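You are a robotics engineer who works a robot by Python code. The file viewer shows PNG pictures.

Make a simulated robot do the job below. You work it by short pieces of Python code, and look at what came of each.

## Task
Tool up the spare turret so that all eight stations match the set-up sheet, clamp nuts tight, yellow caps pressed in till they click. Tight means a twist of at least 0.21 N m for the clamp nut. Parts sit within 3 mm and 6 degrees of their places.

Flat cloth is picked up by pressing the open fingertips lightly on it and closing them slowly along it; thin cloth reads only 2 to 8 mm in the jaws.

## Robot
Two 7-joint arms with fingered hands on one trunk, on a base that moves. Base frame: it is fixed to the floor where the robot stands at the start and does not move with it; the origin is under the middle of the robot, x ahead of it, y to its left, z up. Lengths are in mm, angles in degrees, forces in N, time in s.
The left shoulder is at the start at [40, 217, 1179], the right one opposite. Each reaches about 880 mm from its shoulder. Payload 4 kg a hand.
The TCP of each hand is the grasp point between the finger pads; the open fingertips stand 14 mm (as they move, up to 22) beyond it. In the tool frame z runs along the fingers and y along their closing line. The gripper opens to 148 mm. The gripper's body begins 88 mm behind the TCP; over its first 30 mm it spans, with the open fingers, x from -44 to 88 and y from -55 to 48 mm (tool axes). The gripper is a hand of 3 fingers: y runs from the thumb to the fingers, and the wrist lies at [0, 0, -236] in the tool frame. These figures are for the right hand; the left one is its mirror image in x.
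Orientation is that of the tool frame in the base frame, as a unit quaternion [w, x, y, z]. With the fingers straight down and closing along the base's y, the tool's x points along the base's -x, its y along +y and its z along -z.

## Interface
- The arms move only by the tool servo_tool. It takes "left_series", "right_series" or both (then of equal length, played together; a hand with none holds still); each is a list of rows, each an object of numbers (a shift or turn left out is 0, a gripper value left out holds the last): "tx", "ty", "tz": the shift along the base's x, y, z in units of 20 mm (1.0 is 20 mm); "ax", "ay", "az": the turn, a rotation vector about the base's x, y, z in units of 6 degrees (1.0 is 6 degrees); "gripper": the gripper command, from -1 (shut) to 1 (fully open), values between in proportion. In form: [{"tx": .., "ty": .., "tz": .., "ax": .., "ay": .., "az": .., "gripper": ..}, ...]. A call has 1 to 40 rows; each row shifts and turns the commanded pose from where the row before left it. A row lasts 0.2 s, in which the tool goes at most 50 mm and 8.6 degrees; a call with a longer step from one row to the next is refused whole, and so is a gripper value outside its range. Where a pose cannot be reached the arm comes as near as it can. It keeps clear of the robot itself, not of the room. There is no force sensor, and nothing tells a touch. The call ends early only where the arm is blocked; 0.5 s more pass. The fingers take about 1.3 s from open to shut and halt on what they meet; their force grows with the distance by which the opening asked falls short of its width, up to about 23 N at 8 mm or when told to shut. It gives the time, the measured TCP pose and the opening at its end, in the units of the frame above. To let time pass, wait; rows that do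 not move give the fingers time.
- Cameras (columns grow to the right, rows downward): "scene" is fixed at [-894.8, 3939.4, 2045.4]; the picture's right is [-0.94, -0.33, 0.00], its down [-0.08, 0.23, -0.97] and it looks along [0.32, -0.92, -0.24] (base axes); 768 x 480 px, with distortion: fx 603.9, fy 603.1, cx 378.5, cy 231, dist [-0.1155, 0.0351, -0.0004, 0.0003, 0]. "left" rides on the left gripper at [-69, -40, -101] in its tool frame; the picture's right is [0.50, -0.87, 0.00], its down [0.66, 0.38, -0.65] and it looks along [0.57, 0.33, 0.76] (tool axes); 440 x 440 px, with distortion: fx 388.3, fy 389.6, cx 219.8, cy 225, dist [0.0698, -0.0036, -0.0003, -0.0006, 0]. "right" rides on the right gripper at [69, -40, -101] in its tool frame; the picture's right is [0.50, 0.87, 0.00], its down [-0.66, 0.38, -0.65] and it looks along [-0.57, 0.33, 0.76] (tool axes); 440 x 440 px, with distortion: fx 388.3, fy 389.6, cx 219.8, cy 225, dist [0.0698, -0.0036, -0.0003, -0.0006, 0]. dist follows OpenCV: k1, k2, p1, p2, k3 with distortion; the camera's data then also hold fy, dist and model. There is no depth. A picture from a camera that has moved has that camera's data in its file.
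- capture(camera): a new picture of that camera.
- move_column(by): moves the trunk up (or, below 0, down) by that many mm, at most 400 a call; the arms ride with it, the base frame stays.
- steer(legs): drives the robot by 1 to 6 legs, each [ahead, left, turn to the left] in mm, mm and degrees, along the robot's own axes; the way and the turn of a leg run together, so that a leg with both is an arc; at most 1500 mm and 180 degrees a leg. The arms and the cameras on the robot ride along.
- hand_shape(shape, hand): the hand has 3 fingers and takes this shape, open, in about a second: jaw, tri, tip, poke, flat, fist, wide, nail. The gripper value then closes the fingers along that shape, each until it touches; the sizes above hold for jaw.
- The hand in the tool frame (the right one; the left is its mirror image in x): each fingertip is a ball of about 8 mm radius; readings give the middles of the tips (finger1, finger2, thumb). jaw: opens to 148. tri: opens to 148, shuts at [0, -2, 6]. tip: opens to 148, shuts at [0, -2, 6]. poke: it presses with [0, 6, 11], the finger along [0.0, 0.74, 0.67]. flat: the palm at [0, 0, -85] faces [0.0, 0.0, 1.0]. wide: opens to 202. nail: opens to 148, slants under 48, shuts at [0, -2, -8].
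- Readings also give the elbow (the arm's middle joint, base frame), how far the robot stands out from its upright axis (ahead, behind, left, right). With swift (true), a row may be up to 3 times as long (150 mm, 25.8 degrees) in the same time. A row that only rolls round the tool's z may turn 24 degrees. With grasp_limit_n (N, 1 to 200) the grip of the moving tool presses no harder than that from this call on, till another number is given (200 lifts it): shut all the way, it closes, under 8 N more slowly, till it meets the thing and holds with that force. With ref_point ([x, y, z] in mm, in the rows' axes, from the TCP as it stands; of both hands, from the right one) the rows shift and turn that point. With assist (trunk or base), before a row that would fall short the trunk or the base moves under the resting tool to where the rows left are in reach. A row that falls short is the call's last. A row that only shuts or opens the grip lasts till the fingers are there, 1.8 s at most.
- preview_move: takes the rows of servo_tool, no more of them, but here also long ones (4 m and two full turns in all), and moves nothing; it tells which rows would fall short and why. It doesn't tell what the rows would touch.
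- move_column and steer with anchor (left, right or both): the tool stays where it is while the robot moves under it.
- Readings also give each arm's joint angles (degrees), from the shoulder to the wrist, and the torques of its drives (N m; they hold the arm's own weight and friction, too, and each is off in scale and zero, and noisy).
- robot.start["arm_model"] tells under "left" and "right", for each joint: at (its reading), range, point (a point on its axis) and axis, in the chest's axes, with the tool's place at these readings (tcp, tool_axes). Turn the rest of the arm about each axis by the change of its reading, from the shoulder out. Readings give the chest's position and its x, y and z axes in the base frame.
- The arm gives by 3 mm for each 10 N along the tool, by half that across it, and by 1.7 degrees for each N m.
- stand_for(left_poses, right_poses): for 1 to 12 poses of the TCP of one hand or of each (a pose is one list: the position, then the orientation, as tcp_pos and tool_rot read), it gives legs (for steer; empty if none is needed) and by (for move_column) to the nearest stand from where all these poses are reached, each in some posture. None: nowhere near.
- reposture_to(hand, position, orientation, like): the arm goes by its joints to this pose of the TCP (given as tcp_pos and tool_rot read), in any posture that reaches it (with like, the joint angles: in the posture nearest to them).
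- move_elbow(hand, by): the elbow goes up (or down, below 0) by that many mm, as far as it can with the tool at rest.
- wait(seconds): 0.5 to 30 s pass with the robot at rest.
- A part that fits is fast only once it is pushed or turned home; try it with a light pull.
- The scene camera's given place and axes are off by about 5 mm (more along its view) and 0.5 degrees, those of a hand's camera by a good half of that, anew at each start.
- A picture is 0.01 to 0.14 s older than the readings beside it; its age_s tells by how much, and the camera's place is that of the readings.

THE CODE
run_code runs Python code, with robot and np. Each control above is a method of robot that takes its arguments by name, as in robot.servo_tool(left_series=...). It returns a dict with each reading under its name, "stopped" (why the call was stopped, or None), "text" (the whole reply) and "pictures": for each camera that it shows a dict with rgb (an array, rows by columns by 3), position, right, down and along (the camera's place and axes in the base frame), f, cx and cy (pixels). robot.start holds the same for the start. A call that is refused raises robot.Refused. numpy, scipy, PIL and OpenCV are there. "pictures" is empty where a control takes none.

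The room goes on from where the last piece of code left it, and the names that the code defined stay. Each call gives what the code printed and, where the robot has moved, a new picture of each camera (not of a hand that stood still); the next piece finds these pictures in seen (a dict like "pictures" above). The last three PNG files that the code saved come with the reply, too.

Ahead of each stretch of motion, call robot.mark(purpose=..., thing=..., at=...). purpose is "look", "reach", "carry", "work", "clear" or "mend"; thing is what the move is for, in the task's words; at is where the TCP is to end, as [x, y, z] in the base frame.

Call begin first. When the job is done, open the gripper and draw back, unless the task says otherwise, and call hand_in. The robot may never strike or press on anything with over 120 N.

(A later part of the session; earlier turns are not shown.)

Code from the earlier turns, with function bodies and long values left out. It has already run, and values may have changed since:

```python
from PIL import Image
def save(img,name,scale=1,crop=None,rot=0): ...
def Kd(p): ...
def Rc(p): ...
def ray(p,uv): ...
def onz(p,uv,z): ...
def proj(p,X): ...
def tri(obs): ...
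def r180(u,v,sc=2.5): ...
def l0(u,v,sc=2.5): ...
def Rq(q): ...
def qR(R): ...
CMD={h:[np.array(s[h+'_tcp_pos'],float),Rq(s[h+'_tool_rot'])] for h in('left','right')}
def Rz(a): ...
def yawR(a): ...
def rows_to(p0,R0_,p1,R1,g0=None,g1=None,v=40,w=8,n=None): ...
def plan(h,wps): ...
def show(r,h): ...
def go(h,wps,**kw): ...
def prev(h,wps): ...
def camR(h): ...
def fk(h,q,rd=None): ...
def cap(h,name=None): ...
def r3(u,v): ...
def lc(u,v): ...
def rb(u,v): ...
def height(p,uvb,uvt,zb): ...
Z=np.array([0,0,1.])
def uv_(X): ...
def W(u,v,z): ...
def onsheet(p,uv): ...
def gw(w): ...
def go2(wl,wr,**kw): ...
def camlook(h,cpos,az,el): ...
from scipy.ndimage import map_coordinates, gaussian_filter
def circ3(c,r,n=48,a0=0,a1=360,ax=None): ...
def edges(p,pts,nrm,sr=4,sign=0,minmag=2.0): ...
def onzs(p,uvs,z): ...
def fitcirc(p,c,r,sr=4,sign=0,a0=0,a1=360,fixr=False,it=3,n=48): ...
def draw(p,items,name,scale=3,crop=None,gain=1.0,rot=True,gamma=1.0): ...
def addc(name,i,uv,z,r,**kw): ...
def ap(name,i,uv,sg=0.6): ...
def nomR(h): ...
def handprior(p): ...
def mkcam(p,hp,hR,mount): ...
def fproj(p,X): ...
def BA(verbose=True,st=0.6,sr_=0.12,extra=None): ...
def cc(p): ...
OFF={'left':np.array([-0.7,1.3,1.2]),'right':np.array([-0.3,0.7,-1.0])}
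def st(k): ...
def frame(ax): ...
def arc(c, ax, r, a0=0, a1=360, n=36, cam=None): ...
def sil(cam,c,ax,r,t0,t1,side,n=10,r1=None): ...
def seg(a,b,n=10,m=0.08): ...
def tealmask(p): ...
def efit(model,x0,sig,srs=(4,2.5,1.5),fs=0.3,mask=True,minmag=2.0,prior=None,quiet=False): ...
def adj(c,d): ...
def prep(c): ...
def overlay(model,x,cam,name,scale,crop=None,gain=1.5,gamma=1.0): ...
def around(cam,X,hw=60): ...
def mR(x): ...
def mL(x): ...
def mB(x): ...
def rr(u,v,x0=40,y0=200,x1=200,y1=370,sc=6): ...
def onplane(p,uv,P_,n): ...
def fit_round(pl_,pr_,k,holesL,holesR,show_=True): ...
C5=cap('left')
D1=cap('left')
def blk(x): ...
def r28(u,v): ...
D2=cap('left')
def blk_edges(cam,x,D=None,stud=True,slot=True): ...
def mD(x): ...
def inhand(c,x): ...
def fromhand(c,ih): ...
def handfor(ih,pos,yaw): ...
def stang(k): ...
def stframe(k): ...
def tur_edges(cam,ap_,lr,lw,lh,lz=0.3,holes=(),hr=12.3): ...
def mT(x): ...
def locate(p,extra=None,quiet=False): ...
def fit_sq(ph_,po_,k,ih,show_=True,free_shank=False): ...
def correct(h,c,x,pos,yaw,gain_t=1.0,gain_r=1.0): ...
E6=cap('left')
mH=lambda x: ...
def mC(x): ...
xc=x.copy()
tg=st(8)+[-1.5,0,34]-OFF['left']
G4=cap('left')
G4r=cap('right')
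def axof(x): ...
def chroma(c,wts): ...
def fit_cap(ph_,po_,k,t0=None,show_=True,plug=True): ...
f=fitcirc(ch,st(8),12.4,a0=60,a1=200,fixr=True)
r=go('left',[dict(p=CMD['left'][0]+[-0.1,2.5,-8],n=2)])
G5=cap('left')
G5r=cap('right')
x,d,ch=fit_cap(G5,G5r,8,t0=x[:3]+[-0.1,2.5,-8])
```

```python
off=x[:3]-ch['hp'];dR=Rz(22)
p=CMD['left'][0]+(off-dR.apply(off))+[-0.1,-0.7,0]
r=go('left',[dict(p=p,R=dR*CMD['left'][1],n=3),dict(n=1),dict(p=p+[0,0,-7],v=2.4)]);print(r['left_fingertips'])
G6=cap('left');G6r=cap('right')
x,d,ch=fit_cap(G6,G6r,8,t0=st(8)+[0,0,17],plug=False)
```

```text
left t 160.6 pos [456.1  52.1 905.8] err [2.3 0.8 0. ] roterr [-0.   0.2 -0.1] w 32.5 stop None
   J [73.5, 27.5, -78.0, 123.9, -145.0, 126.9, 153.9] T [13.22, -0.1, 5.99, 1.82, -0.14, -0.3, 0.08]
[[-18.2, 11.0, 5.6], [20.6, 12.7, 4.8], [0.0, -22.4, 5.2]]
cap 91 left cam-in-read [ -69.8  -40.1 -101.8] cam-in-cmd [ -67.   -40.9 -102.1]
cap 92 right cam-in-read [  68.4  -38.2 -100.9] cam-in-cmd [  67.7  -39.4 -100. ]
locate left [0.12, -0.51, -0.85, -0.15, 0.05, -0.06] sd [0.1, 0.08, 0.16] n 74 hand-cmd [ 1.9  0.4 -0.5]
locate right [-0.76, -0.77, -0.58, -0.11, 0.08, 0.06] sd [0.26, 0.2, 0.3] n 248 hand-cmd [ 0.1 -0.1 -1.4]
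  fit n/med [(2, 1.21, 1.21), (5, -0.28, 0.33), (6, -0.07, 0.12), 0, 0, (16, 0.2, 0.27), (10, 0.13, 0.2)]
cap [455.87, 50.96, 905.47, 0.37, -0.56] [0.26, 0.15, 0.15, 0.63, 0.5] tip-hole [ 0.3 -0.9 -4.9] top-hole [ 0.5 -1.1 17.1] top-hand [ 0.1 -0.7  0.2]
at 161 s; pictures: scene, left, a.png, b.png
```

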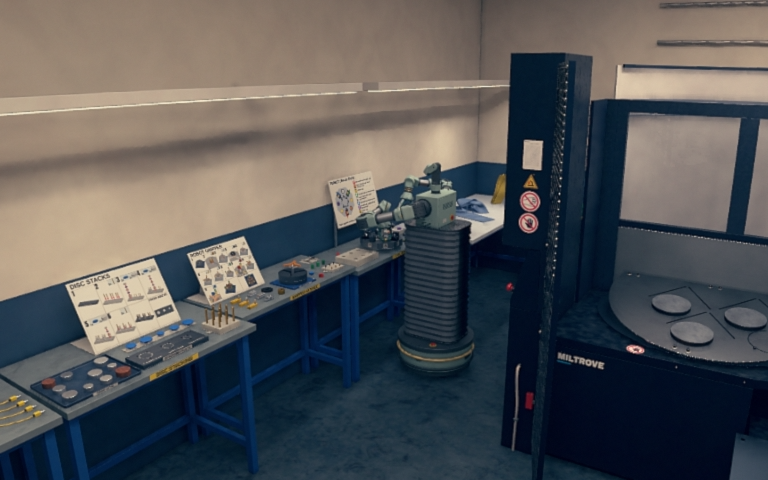

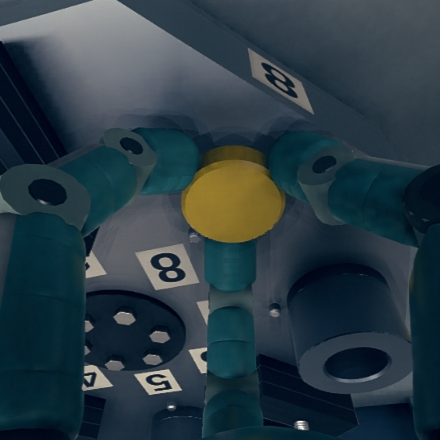

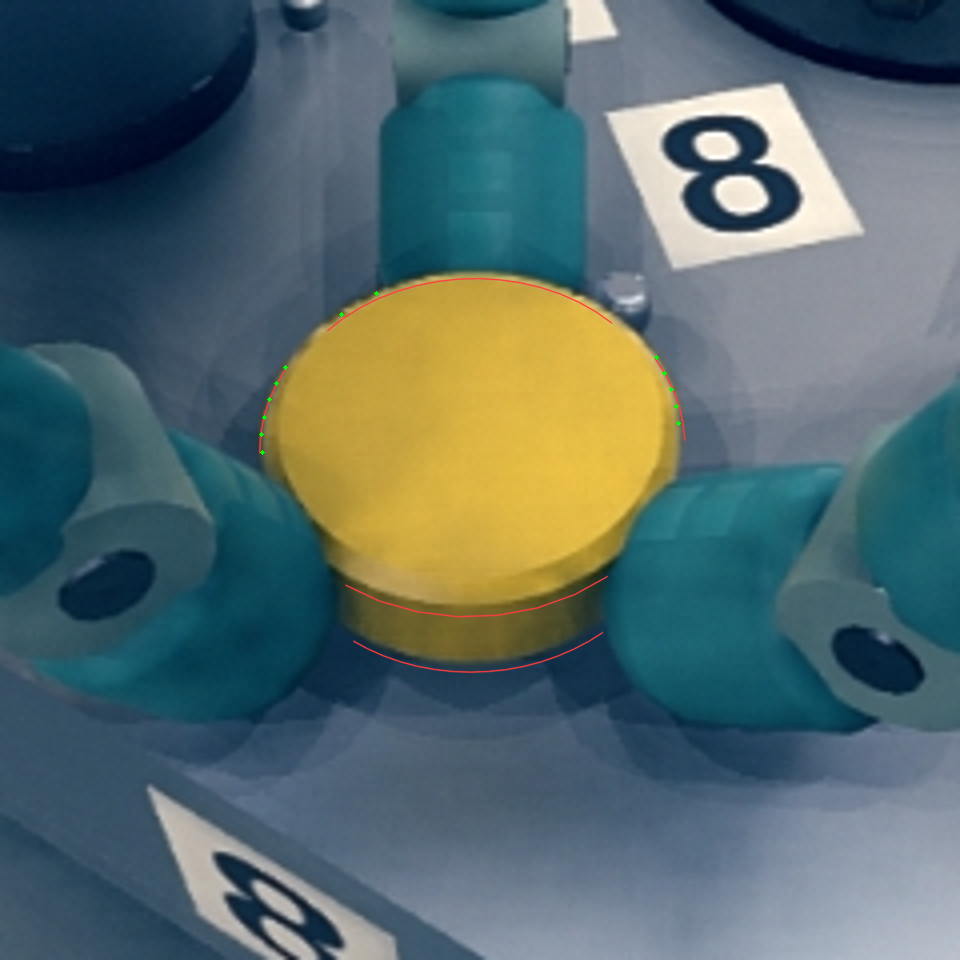

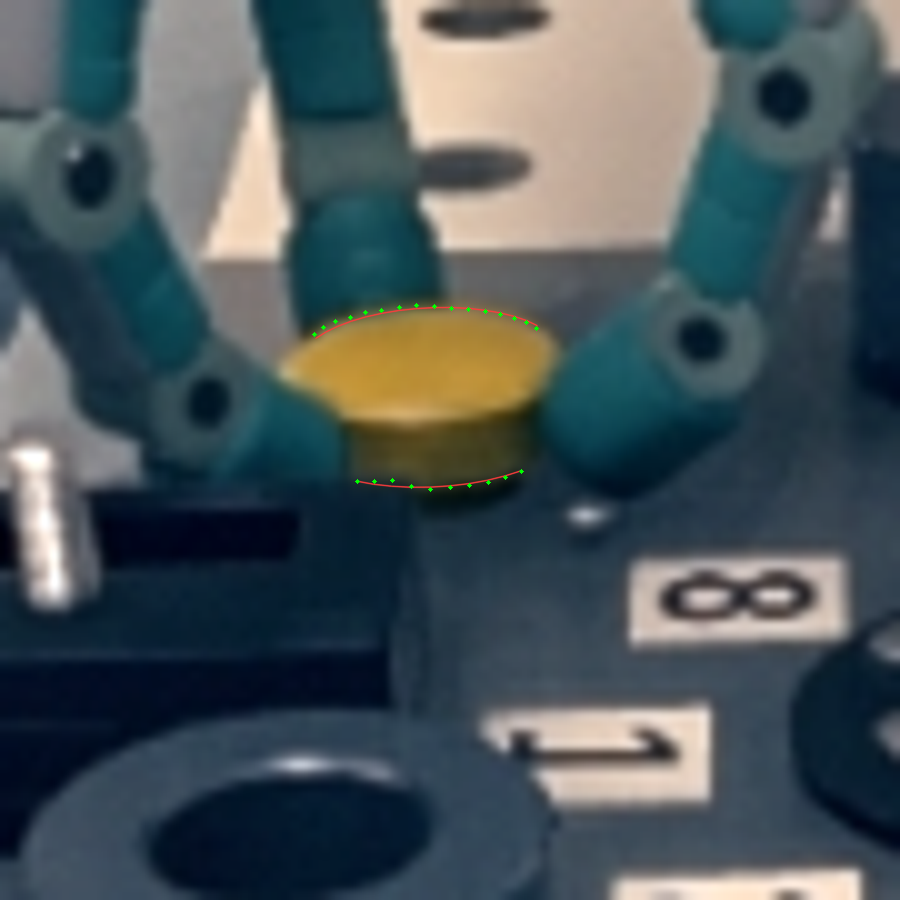

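```python
robot.mark(purpose='work',thing='yellow cap at station 8',at=[455,52,910])
r=go('left',[dict(g=gw(50))])
p=CMD['left'][0]+[0.3,0,0];p[2]=929
r=go('left',[dict(p=p,n=2)])
G7=cap('left');G7r=cap('right')
r=go('left',[dict(g=-1)]);print(r['left_fingertips'])
G8=cap('left');G8r=cap('right')
co=locate(G7r)
def cap_r(co,t0):
    m=lambda x:[(co,arc(np.r_[t0[:2],x[0]],Z,16.5,120,240,16,cam=co)),(co,arc(np.r_[t0[:2],x[0]-10.7],Z,18,-35,35,10,cam=co))]
    best=None
    for z0 in np.arange(897,907,2.):
        x,sd=efit(m,[z0],[5],srs=(2,1.2),mask=False,quiet=True,minmag=4); n=sum(int(d[0].sum()) for d in efit.data)
        if best is None or n>best[1]: best=(x[0]-st(8)[2],n)
    return best
print(cap_r(co,st(8)))
_=draw(G7,[],'a.png',2.5,gain=1.5);_=draw(G7r,[],'b.png',10,around(co,st(8)+[0,0,15],45),gain=1.5);_=draw(G8r,[],'c.png',10,around(co,st(8)+[0,0,15],45),gain=1.5)
```

```text
left t 161.8 pos [455.6  51.7 905.6] err [ 1.8  0.4 -0.2] roterr [-0.   0.2 -0.1] w 50.5 stop None
   J [73.4, 27.4, -78.0, 123.9, -145.1, 126.9, 154.0] T [14.25, -0.7, 6.55, 1.97, 0.04, -0.06, -0.02]
left t 162.7 pos [453.6  51.8 928.7] err [-0.5  0.5 -0.3] roterr [-0.   0.2 -0.1] w 50.5 stop None
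   J [76.0, 27.2, -76.4, 124.4, -142.8, 128.9, 153.8] T [14.8, -1.32, 6.75, 1.27, 0.09, 0.08, 0.11]
cap 93 left cam-in-read [ -69.   -40.1 -101.3] cam-in-cmd [ -69.   -40.7 -101.3]
cap 94 right cam-in-read [  68.5  -38.1 -100.9] cam-in-cmd [  67.8  -39.2 -100.2]
left t 165.5 pos [453.7  51.7 928.6] err [-0.4  0.4 -0.4] roterr [-0.   0.2 -0.1] w 0.0 stop None
   J [76.0, 27.2, -76.4, 124.3, -142.8, 128.9, 153.7] T [14.73, -0.58, 6.34, 1.43, -0.02, -0.01, 0.07]
[[-5.6, 2.8, 6.0], [4.5, 2.4, 5.8], [-0.2, -5.5, 5.5]]
cap 95 left cam-in-read [ -68.9  -40.2 -101.4] cam-in-cmd [ -68.8  -40.7 -101.3]
cap 96 right cam-in-read [  68.4  -38.2 -100.9] cam-in-cmd [  67.7  -39.2 -100.2]
locate right [-0.9, -0.71, -0.6, -0.11, 0.07, 0.05] sd [0.25, 0.2, 0.3] n 252 hand-cmd [-0.2  0.  -1.2]
(np.float64(12.425900210308328), 22)
at 166 s; pictures: scene, left, a.png, b.png, c.png
```

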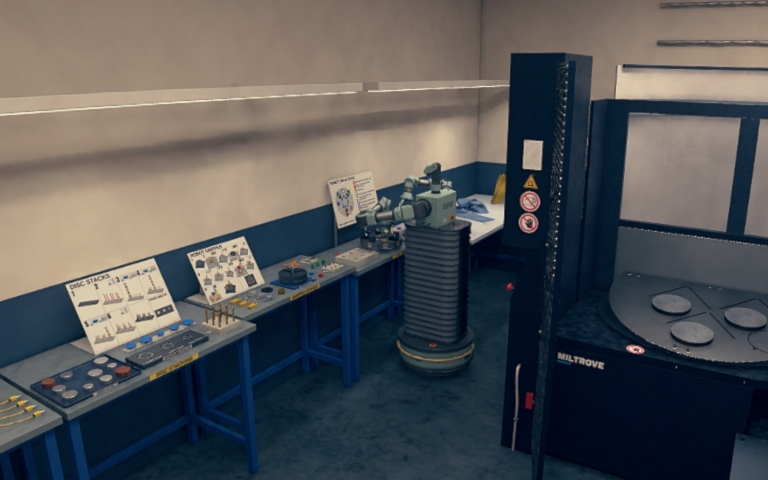

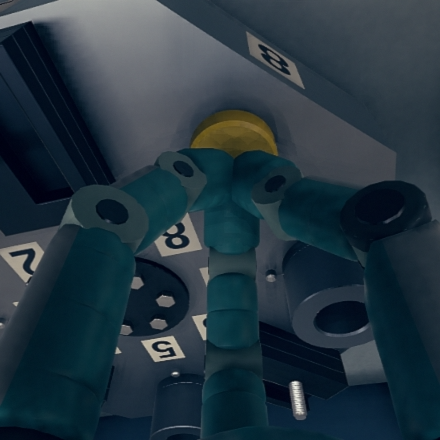

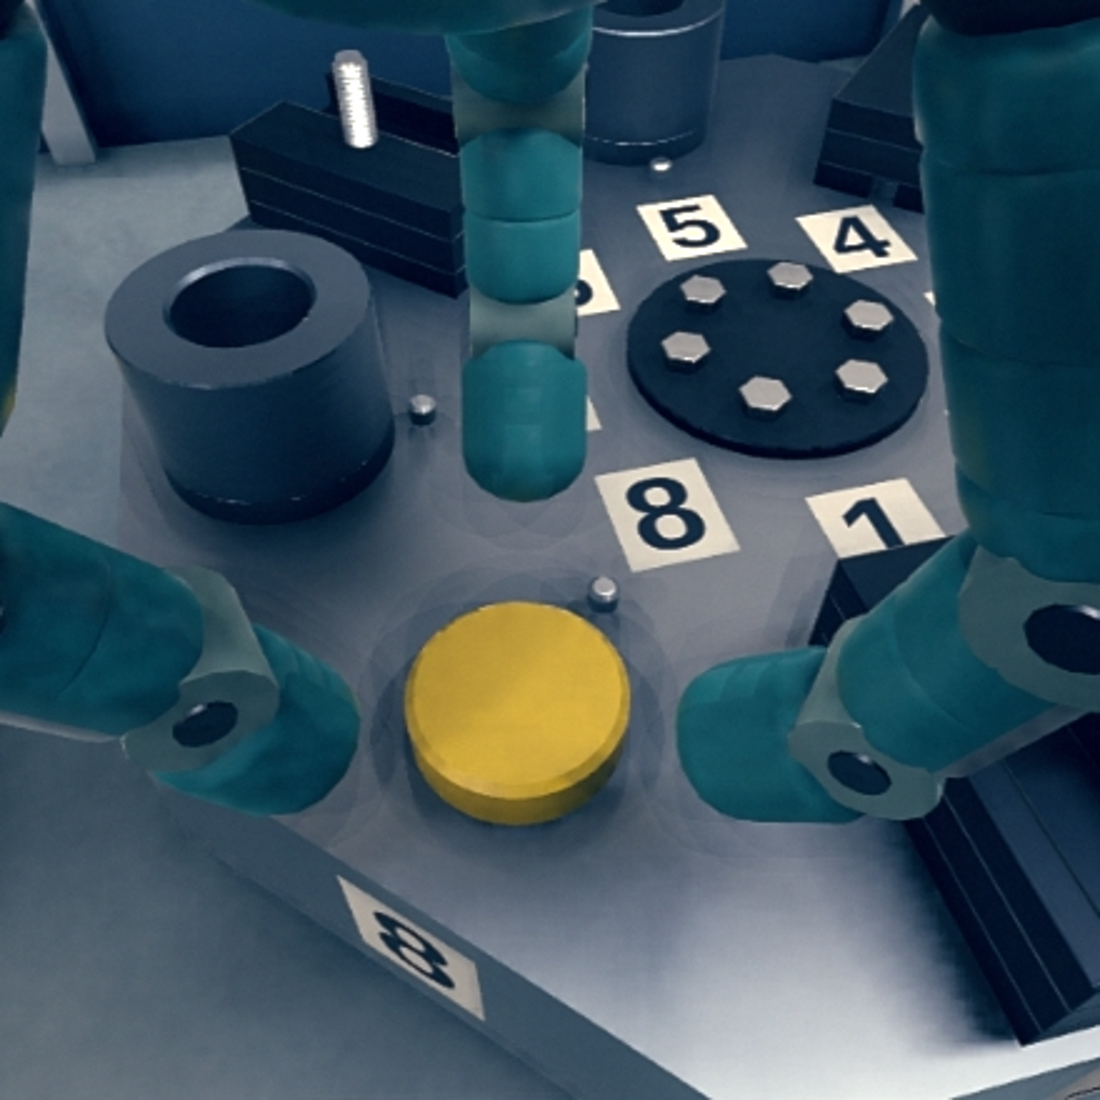

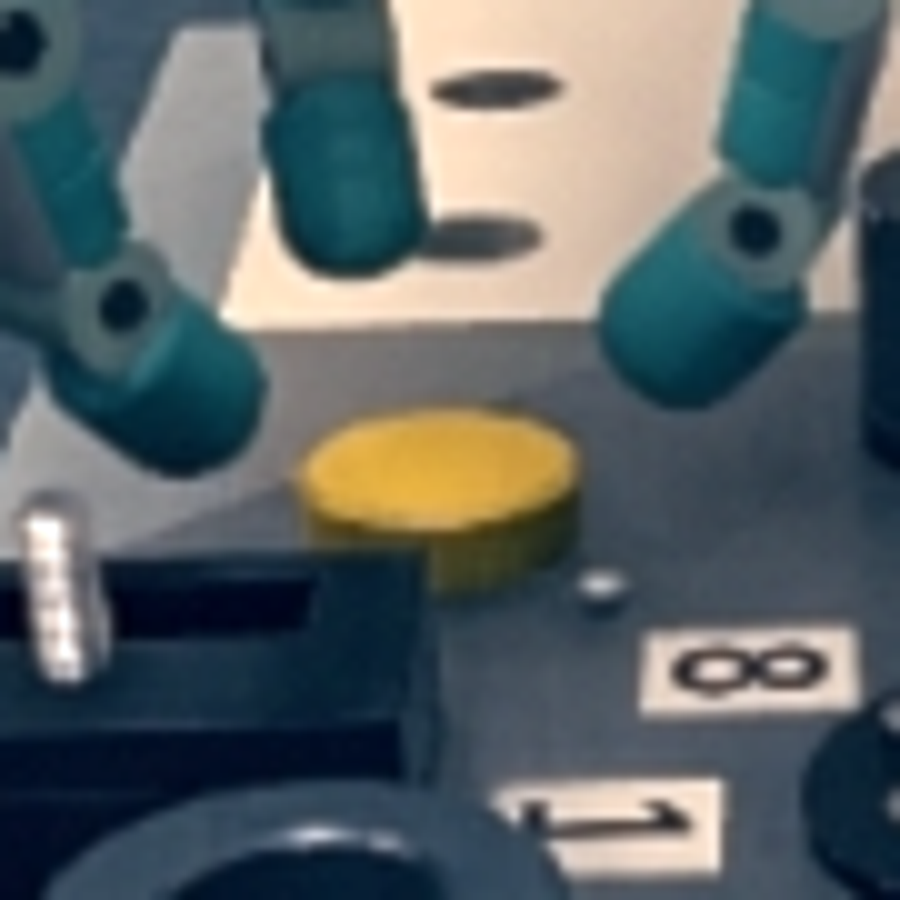

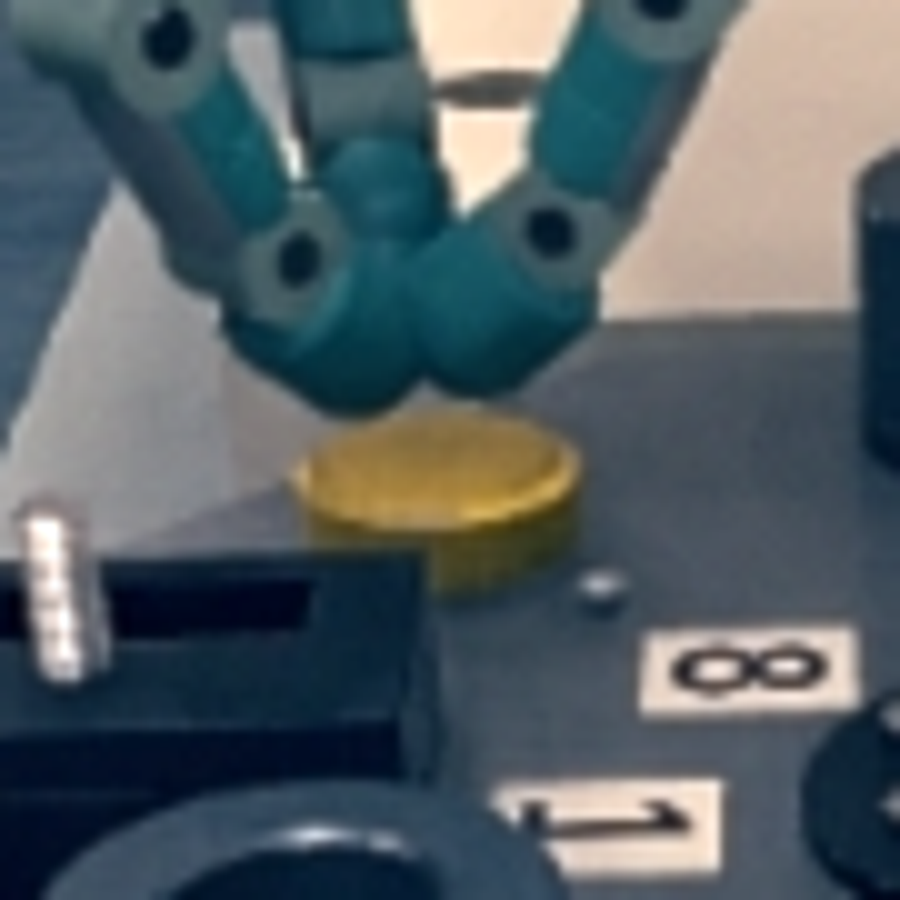

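```python
p=CMD['left'][0]+[1.0,0,0]
r=go('left',[dict(p=np.r_[p[:2],920],n=1),dict(p=np.r_[p[:2],909],v=3)]);print(r['left_fingertips'])
G9=cap('left');G9r=cap('right')
_=draw(G9r,[],'b.png',10,around(co,st(8)+[0,0,15],45),gain=1.5);_=draw(G9,[],'a.png',2.5,gain=1.5)
```

```text
left t 166.9 pos [456.2  51.3 917.2] err [1.1 0.  8.2] roterr [-0.1 -0.  -0.2] w 0.0 stop None
   J [74.5, 27.5, -77.3, 123.8, -144.1, 127.3, 153.5] T [9.57, 0.07, 2.59, 0.68, -0.28, -0.25, 0.01]
[[-5.4, 2.7, 6.4], [4.5, 2.4, 5.8], [-0.2, -5.5, 5.5]]
cap 97 left cam-in-read [ -69.5  -39.7 -101.1] cam-in-cmd [ -68.3  -40.2 -109.2]
cap 98 right cam-in-read [ 71.8 -38.1 -99.7] cam-in-cmd [ 70.8 -38.1 -99.6]
at 167 s; pictures: scene, left, b.png, a.png
```

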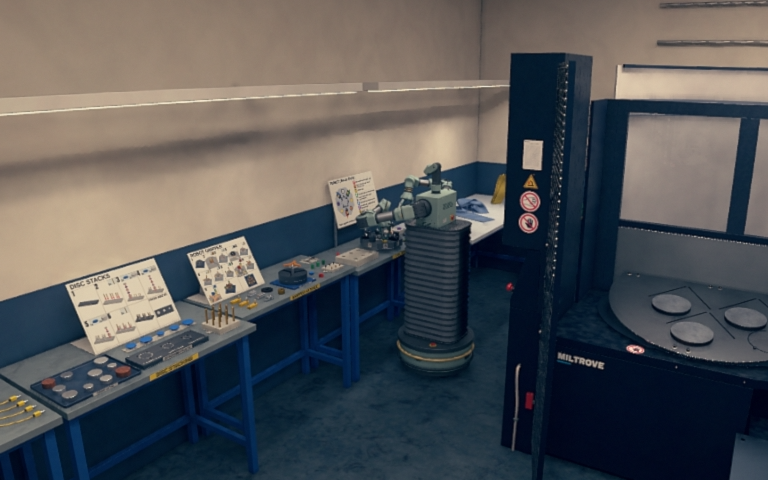

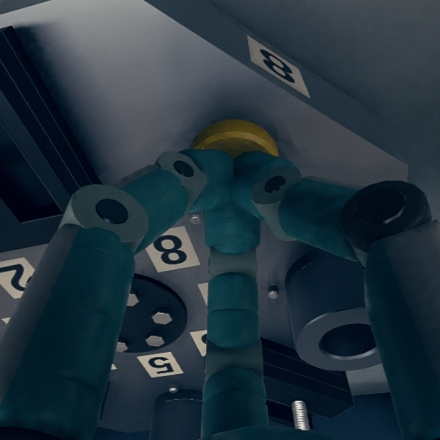

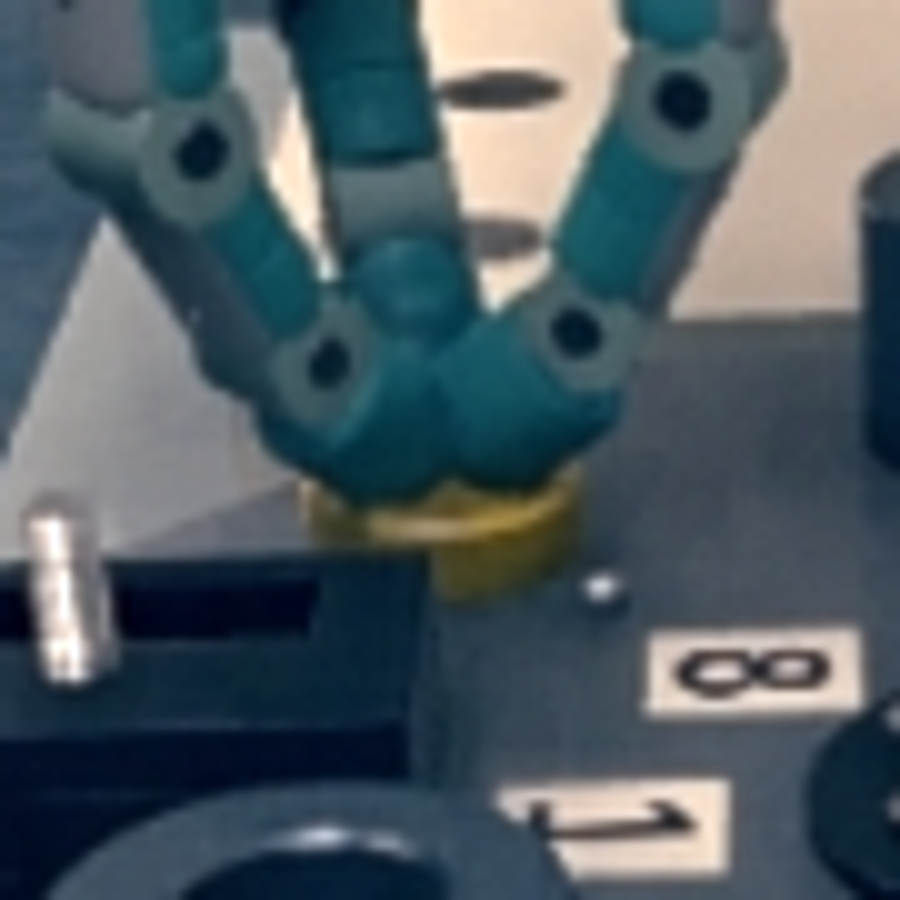

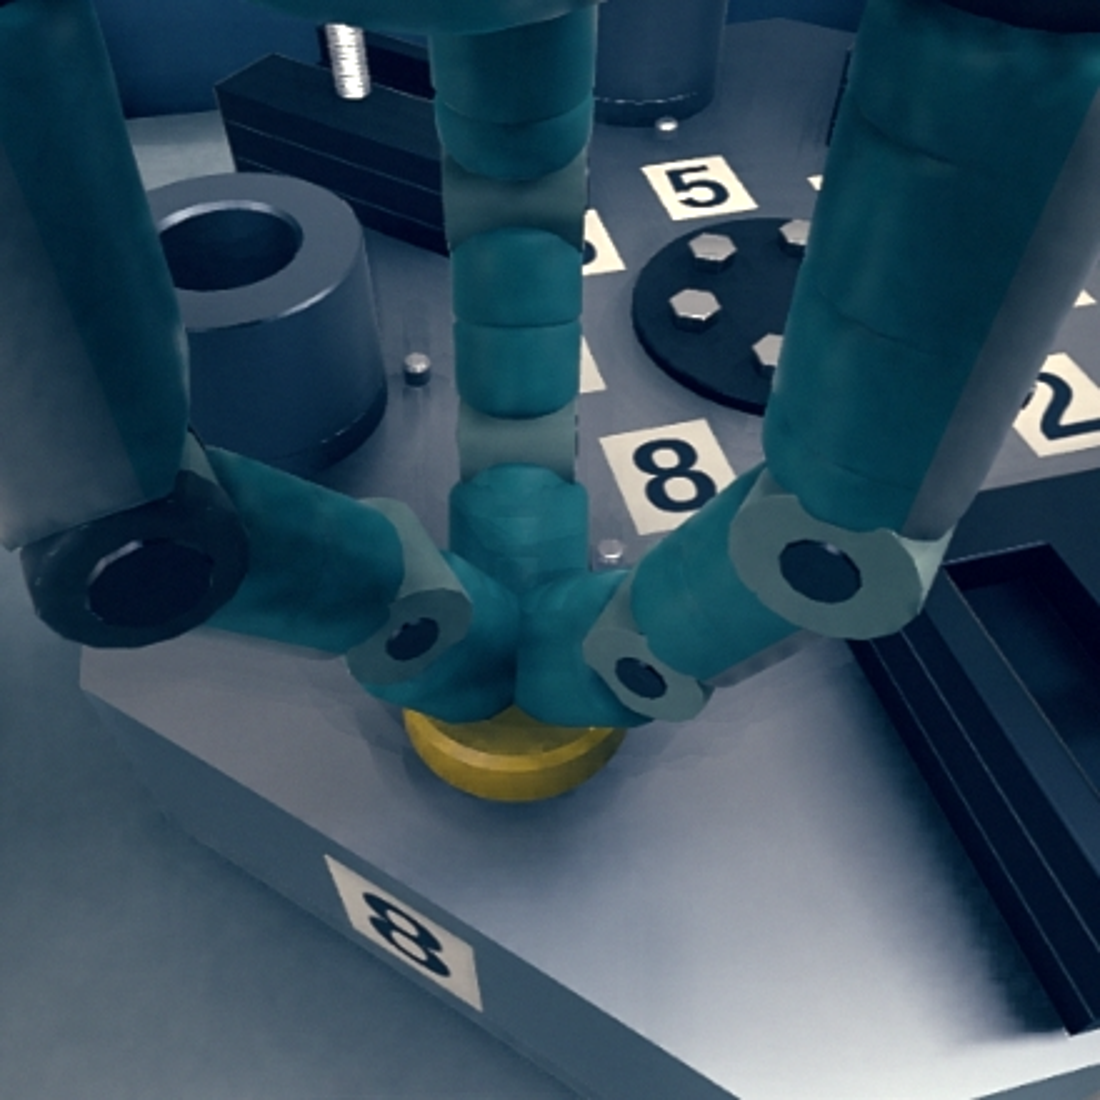

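```python
r=go('left',[dict(p=np.r_[p[:2],902],v=3.5)]);print(r['left_fingertips'])
G10=cap('left');G10r=cap('right')
def capz(pl_,k,z0):
    c=locate(pl_,quiet=True)
    m=lambda x:[(c,arc(np.r_[st(k)[:2]+x[1:3],x[0]-1.5],Z,18,-45,45,14,cam=c)),(c,arc(np.r_[st(k)[:2]+x[1:3],x[0]-10.8],Z,18,-45,45,14,cam=c))]
    x,sd=efit(m,[z0,0,0],[5,.15,.15],srs=(3,1.5),mask=False,quiet=True); return round(x[0]-st(k)[2],2),x[1:].round(2).tolist(),[int(d[0].sum()) for d in efit.data],c['hp'][2].round(1)
for q in (G7,G8,G9,G10): print(capz(q,8,900))
_=draw(G10r,[],'b.png',10,around(co,st(8)+[0,0,15],45),gain=1.5)
```

```text
left t 167.6 pos [456.1  51.2 917. ] err [ 1.  -0.1 15. ] roterr [-0.5 -0.2 -0.2] w 0.0 stop None
   J [74.3, 27.6, -77.2, 123.7, -144.3, 127.0, 153.4] T [5.53, 0.85, -2.41, -0.53, -0.21, -0.13, 0.03]
[[-5.4, 2.7, 6.4], [5.4, 2.2, 6.2], [-0.2, -5.5, 5.5]]
cap 99 left cam-in-read [-68.8 -40.5 -99.7] cam-in-cmd [ -68.1  -41.4 -114.1]
cap 100 right cam-in-read [  69.8  -37.9 -100.8] cam-in-cmd [  71.1  -37.9 -100.4]
(np.float64(12.25), [-0.01, -0.11], [14, 14], np.float64(929.8))
(np.float64(12.33), [0.01, -0.06], [14, 14], np.float64(929.5))
(np.float64(12.43), [0.03, -0.02], [14, 14], np.float64(916.3))
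(np.float64(12.45), [0.02, -0.06], [13, 14], np.float64(915.6))
at 168 s; pictures: scene, b.png
```

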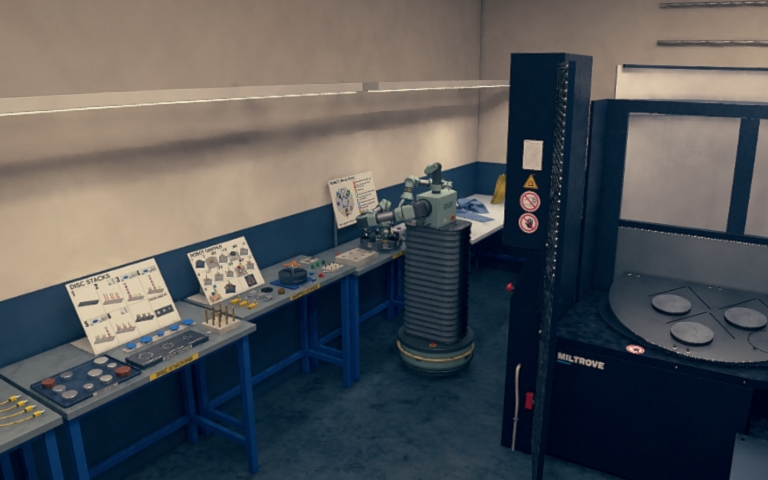

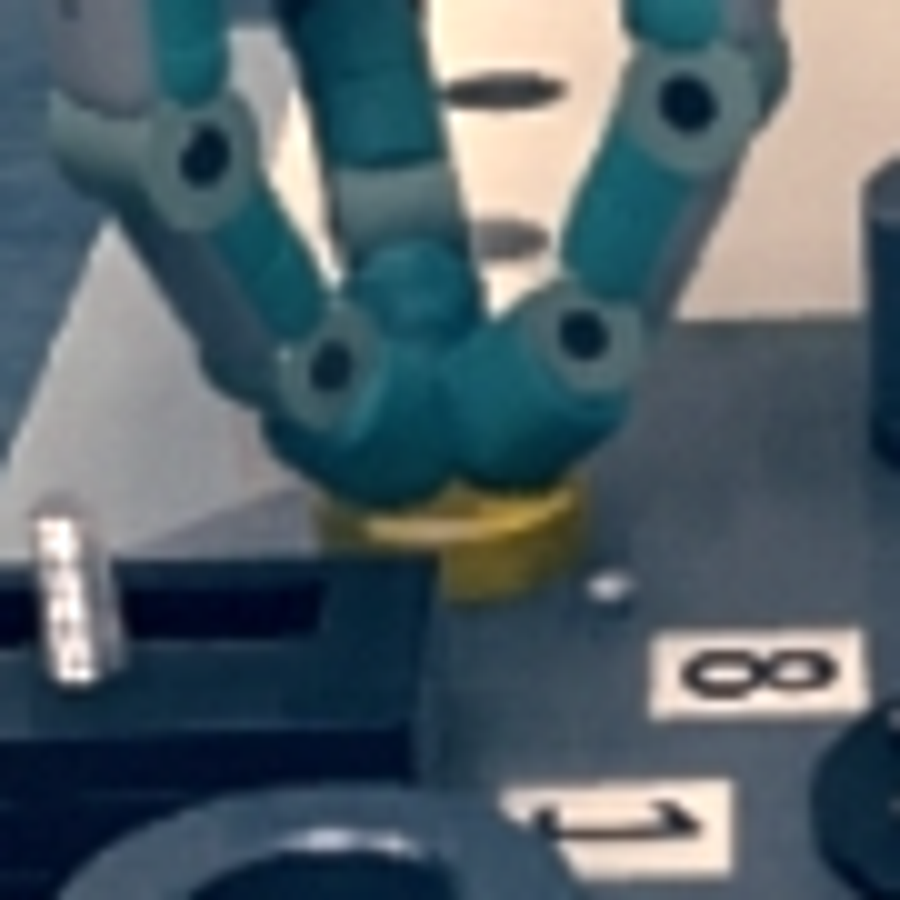

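```python
ims=[]
for q in (D2,D1,E6,C5):
    c=cc(q);t=xc[:3]
    cr_=around(c,t-[0,0,10],36)
    ims.append(draw(c,[],None,9,cr_,gain=1.8,gamma=0.7))
Image.fromarray(np.vstack([np.hstack(ims[:2]),np.hstack(ims[2:])])).save('a.png')
c=cc(G4r);_=draw(c,[],'b.png',20,around(c,st(8)+[0,0,18],25),gain=2,gamma=0.7)
ims=[robot.capture(camera='right')['pictures']['right']['rgb'].astype(float) for i in range(10)]
q=dict(cc(G10r));q['rgb']=np.mean(ims,0)
c=locate(G10r)
_=draw(q,[('l',proj(c,arc(st(8),Z,18,-80,80,30,cam=c)),(255,0,0)),('l',proj(c,arc(st(8)+[0,0,1.5],Z,18,-80,80,30,cam=c)),(0,255,255))],'c.png',20,around(c,st(8)+[0,0,8],25),gain=2,gamma=0.7)
```

```text
locate right [0.25, 0.32, 0.12, -0.06, 0.07, -0.01] sd [0.26, 0.2, 0.31] n 244 hand-cmd [-1.7  0.1 -0.8]
at 168 s; pictures: a.png, b.png, c.png
```

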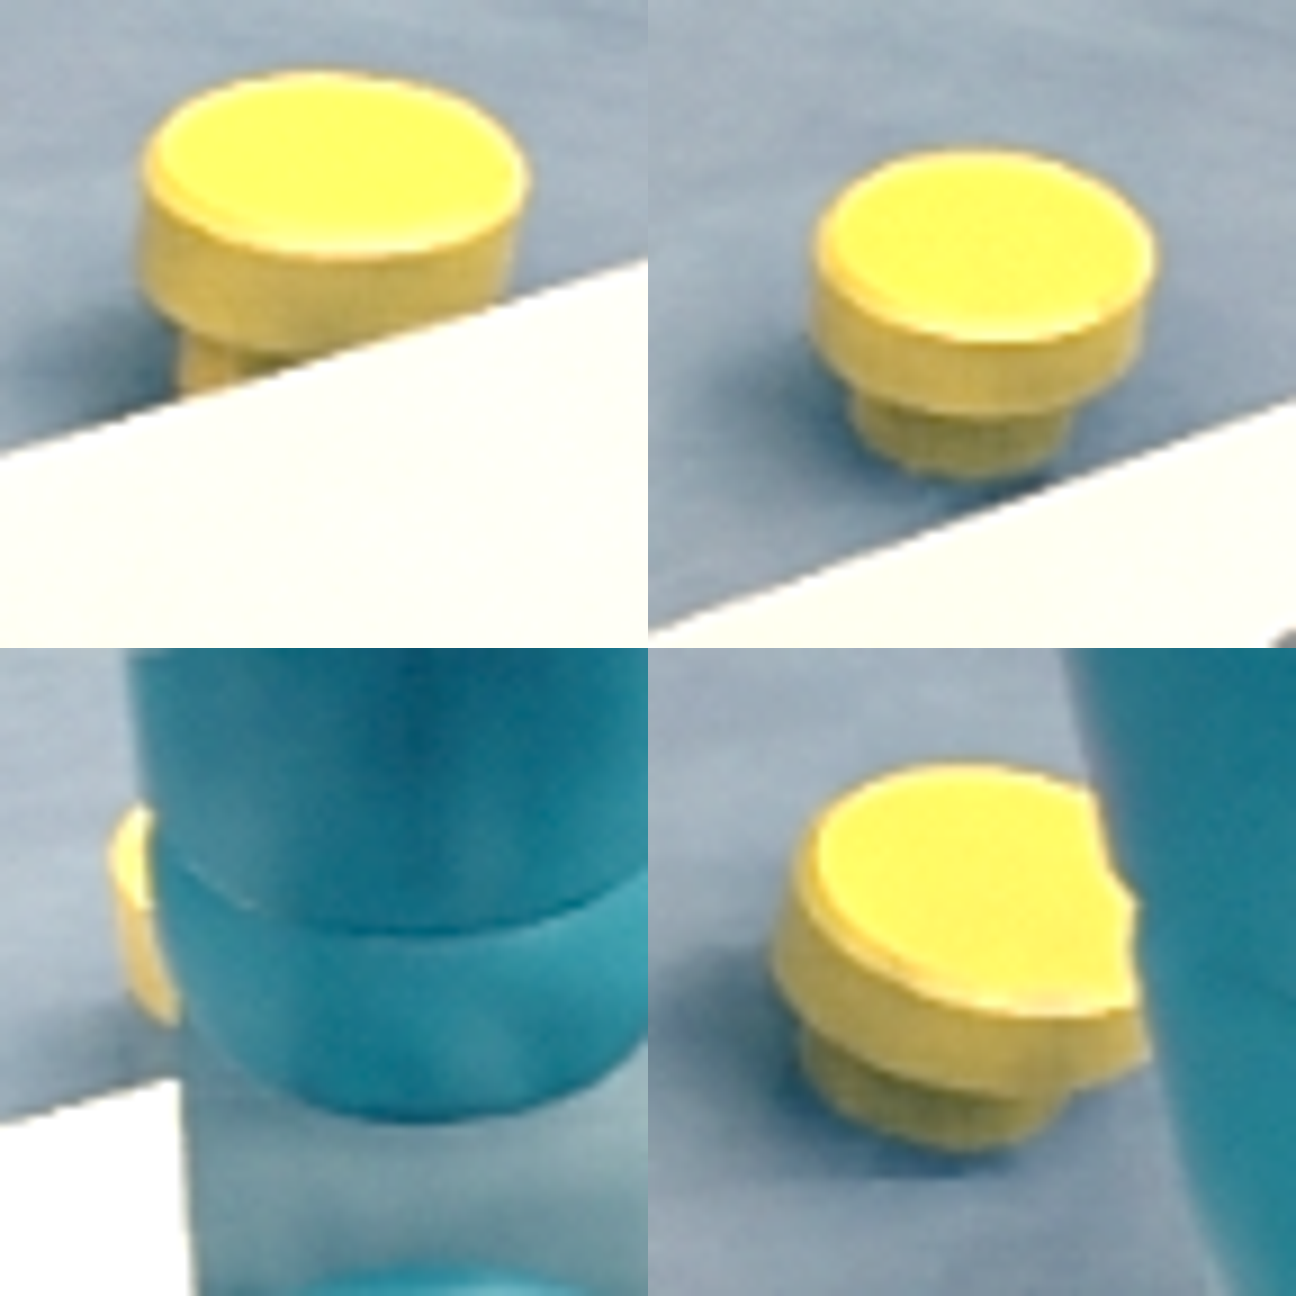

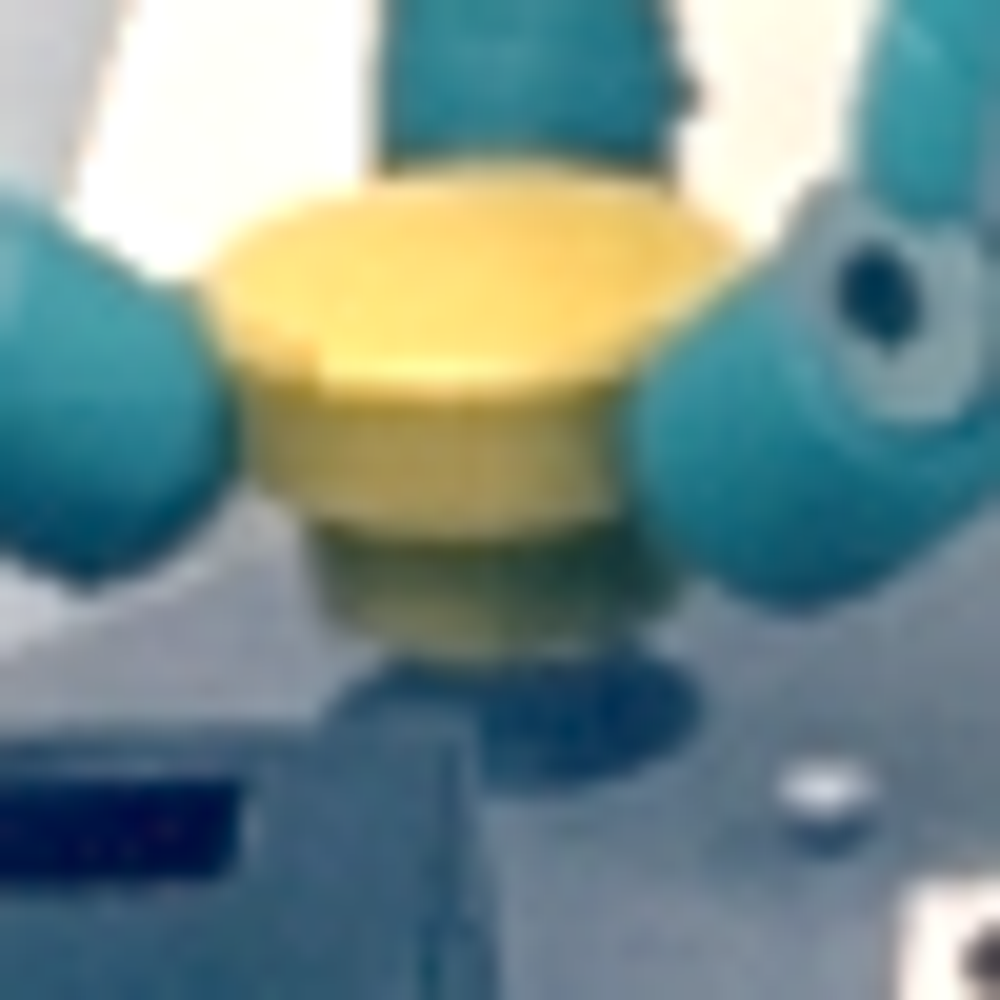

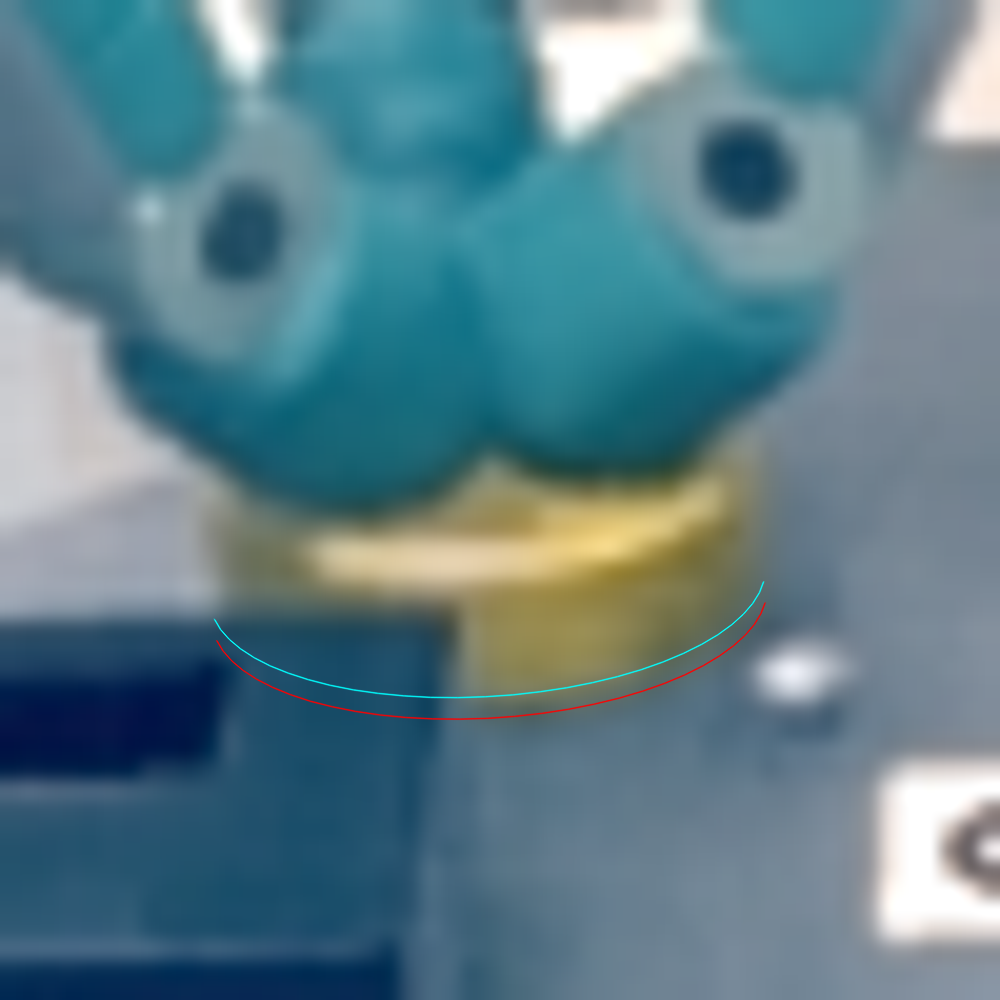

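```python
robot.mark(purpose='work',thing='yellow cap at station 8, light pull',at=[455,52,911])
r=go('left',[dict(p=np.r_[p[:2],923],n=2),dict(g=gw(48),n=1),dict(n=3),dict(p=np.r_[p[:2],906.5],n=2)]);print(r['left_fingertips'])
G11=cap('left');print(capz(G11,8,900))
r=go('left',[dict(g=-1)],grasp_limit_n=4);print(r['left_fingertips'])
G12=cap('left');print(capz(G12,8,900))
r=go('left',[dict(p=np.r_[p[:2],910.5],v=1.4)]);print(r['left_fingertips'])
G13=cap('left');G13r=cap('right');print(capz(G13,8,901))
_=draw(G12,[],'a.png',2.5,gain=1.5);_=draw(G13,[],'b.png',2.5,gain=1.5);_=draw(G13r,[],'c.png',10,around(co,st(8)+[0,0,15],45),gain=1.5)
```

```text
left t 170.5 pos [454.9  52.3 907.6] err [-0.2  1.   1.1] roterr [0.1 0.1 0.1] w 46.4 stop None
   J [73.7, 27.4, -77.9, 123.7, -144.8, 126.9, 153.8] T [14.46, -1.03, 5.62, 1.67, -0.04, -0.14, 0.06]
[[-27.9, 16.2, 6.1], [27.1, 15.6, 5.6], [-0.3, -31.9, 6.3]]
cap 101 left cam-in-read [ -68.3  -40.  -102.5] cam-in-cmd [ -68.3  -40.8 -103.8]
(np.float64(11.21), [0.04, 0.01], [14, 14], np.float64(908.4))
left t 171.8 pos [457.   51.8 908.9] err [1.9 0.5 2.4] roterr [0.1 0.1 0.1] w 29.2 stop None
   J [73.7, 27.5, -77.9, 123.7, -144.8, 126.9, 153.7] T [14.94, -0.51, 6.0, 2.21, 0.05, 0.01, 0.11]
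[[-19.6, 11.6, 5.8], [20.8, 12.1, 5.9], [-0.4, -23.8, 6.2]]
cap 102 left cam-in-read [ -69.2  -40.  -100.1] cam-in-cmd [ -67.2  -40.2 -102.7]
(np.float64(12.91), [0.02, 0.03], [1, 2], np.float64(906.9))
left t 172.9 pos [455.3  51.  911.9] err [ 0.2 -0.3  1.4] roterr [0.1 0.  0.1] w 25.8 stop None
   J [74.3, 27.4, -77.6, 123.8, -144.4, 127.3, 153.7] T [14.37, -1.2, 5.57, 2.13, 0.21, 0.03, 0.08]
[[-16.9, 11.6, 4.5], [18.2, 9.5, 4.4], [0.6, -19.3, 6.2]]
cap 103 left cam-in-read [ -68.   -42.2 -102. ] cam-in-cmd [ -67.9  -41.6 -103.5]
cap 104 right cam-in-read [  70.2  -39.7 -100.1] cam-in-cmd [ 69.5 -40.2 -99.5]
(np.float64(11.87), [-0.0, -0.1], [11, 13], np.float64(912.5))
at 173 s; pictures: scene, left, a.png, b.png, c.png
```

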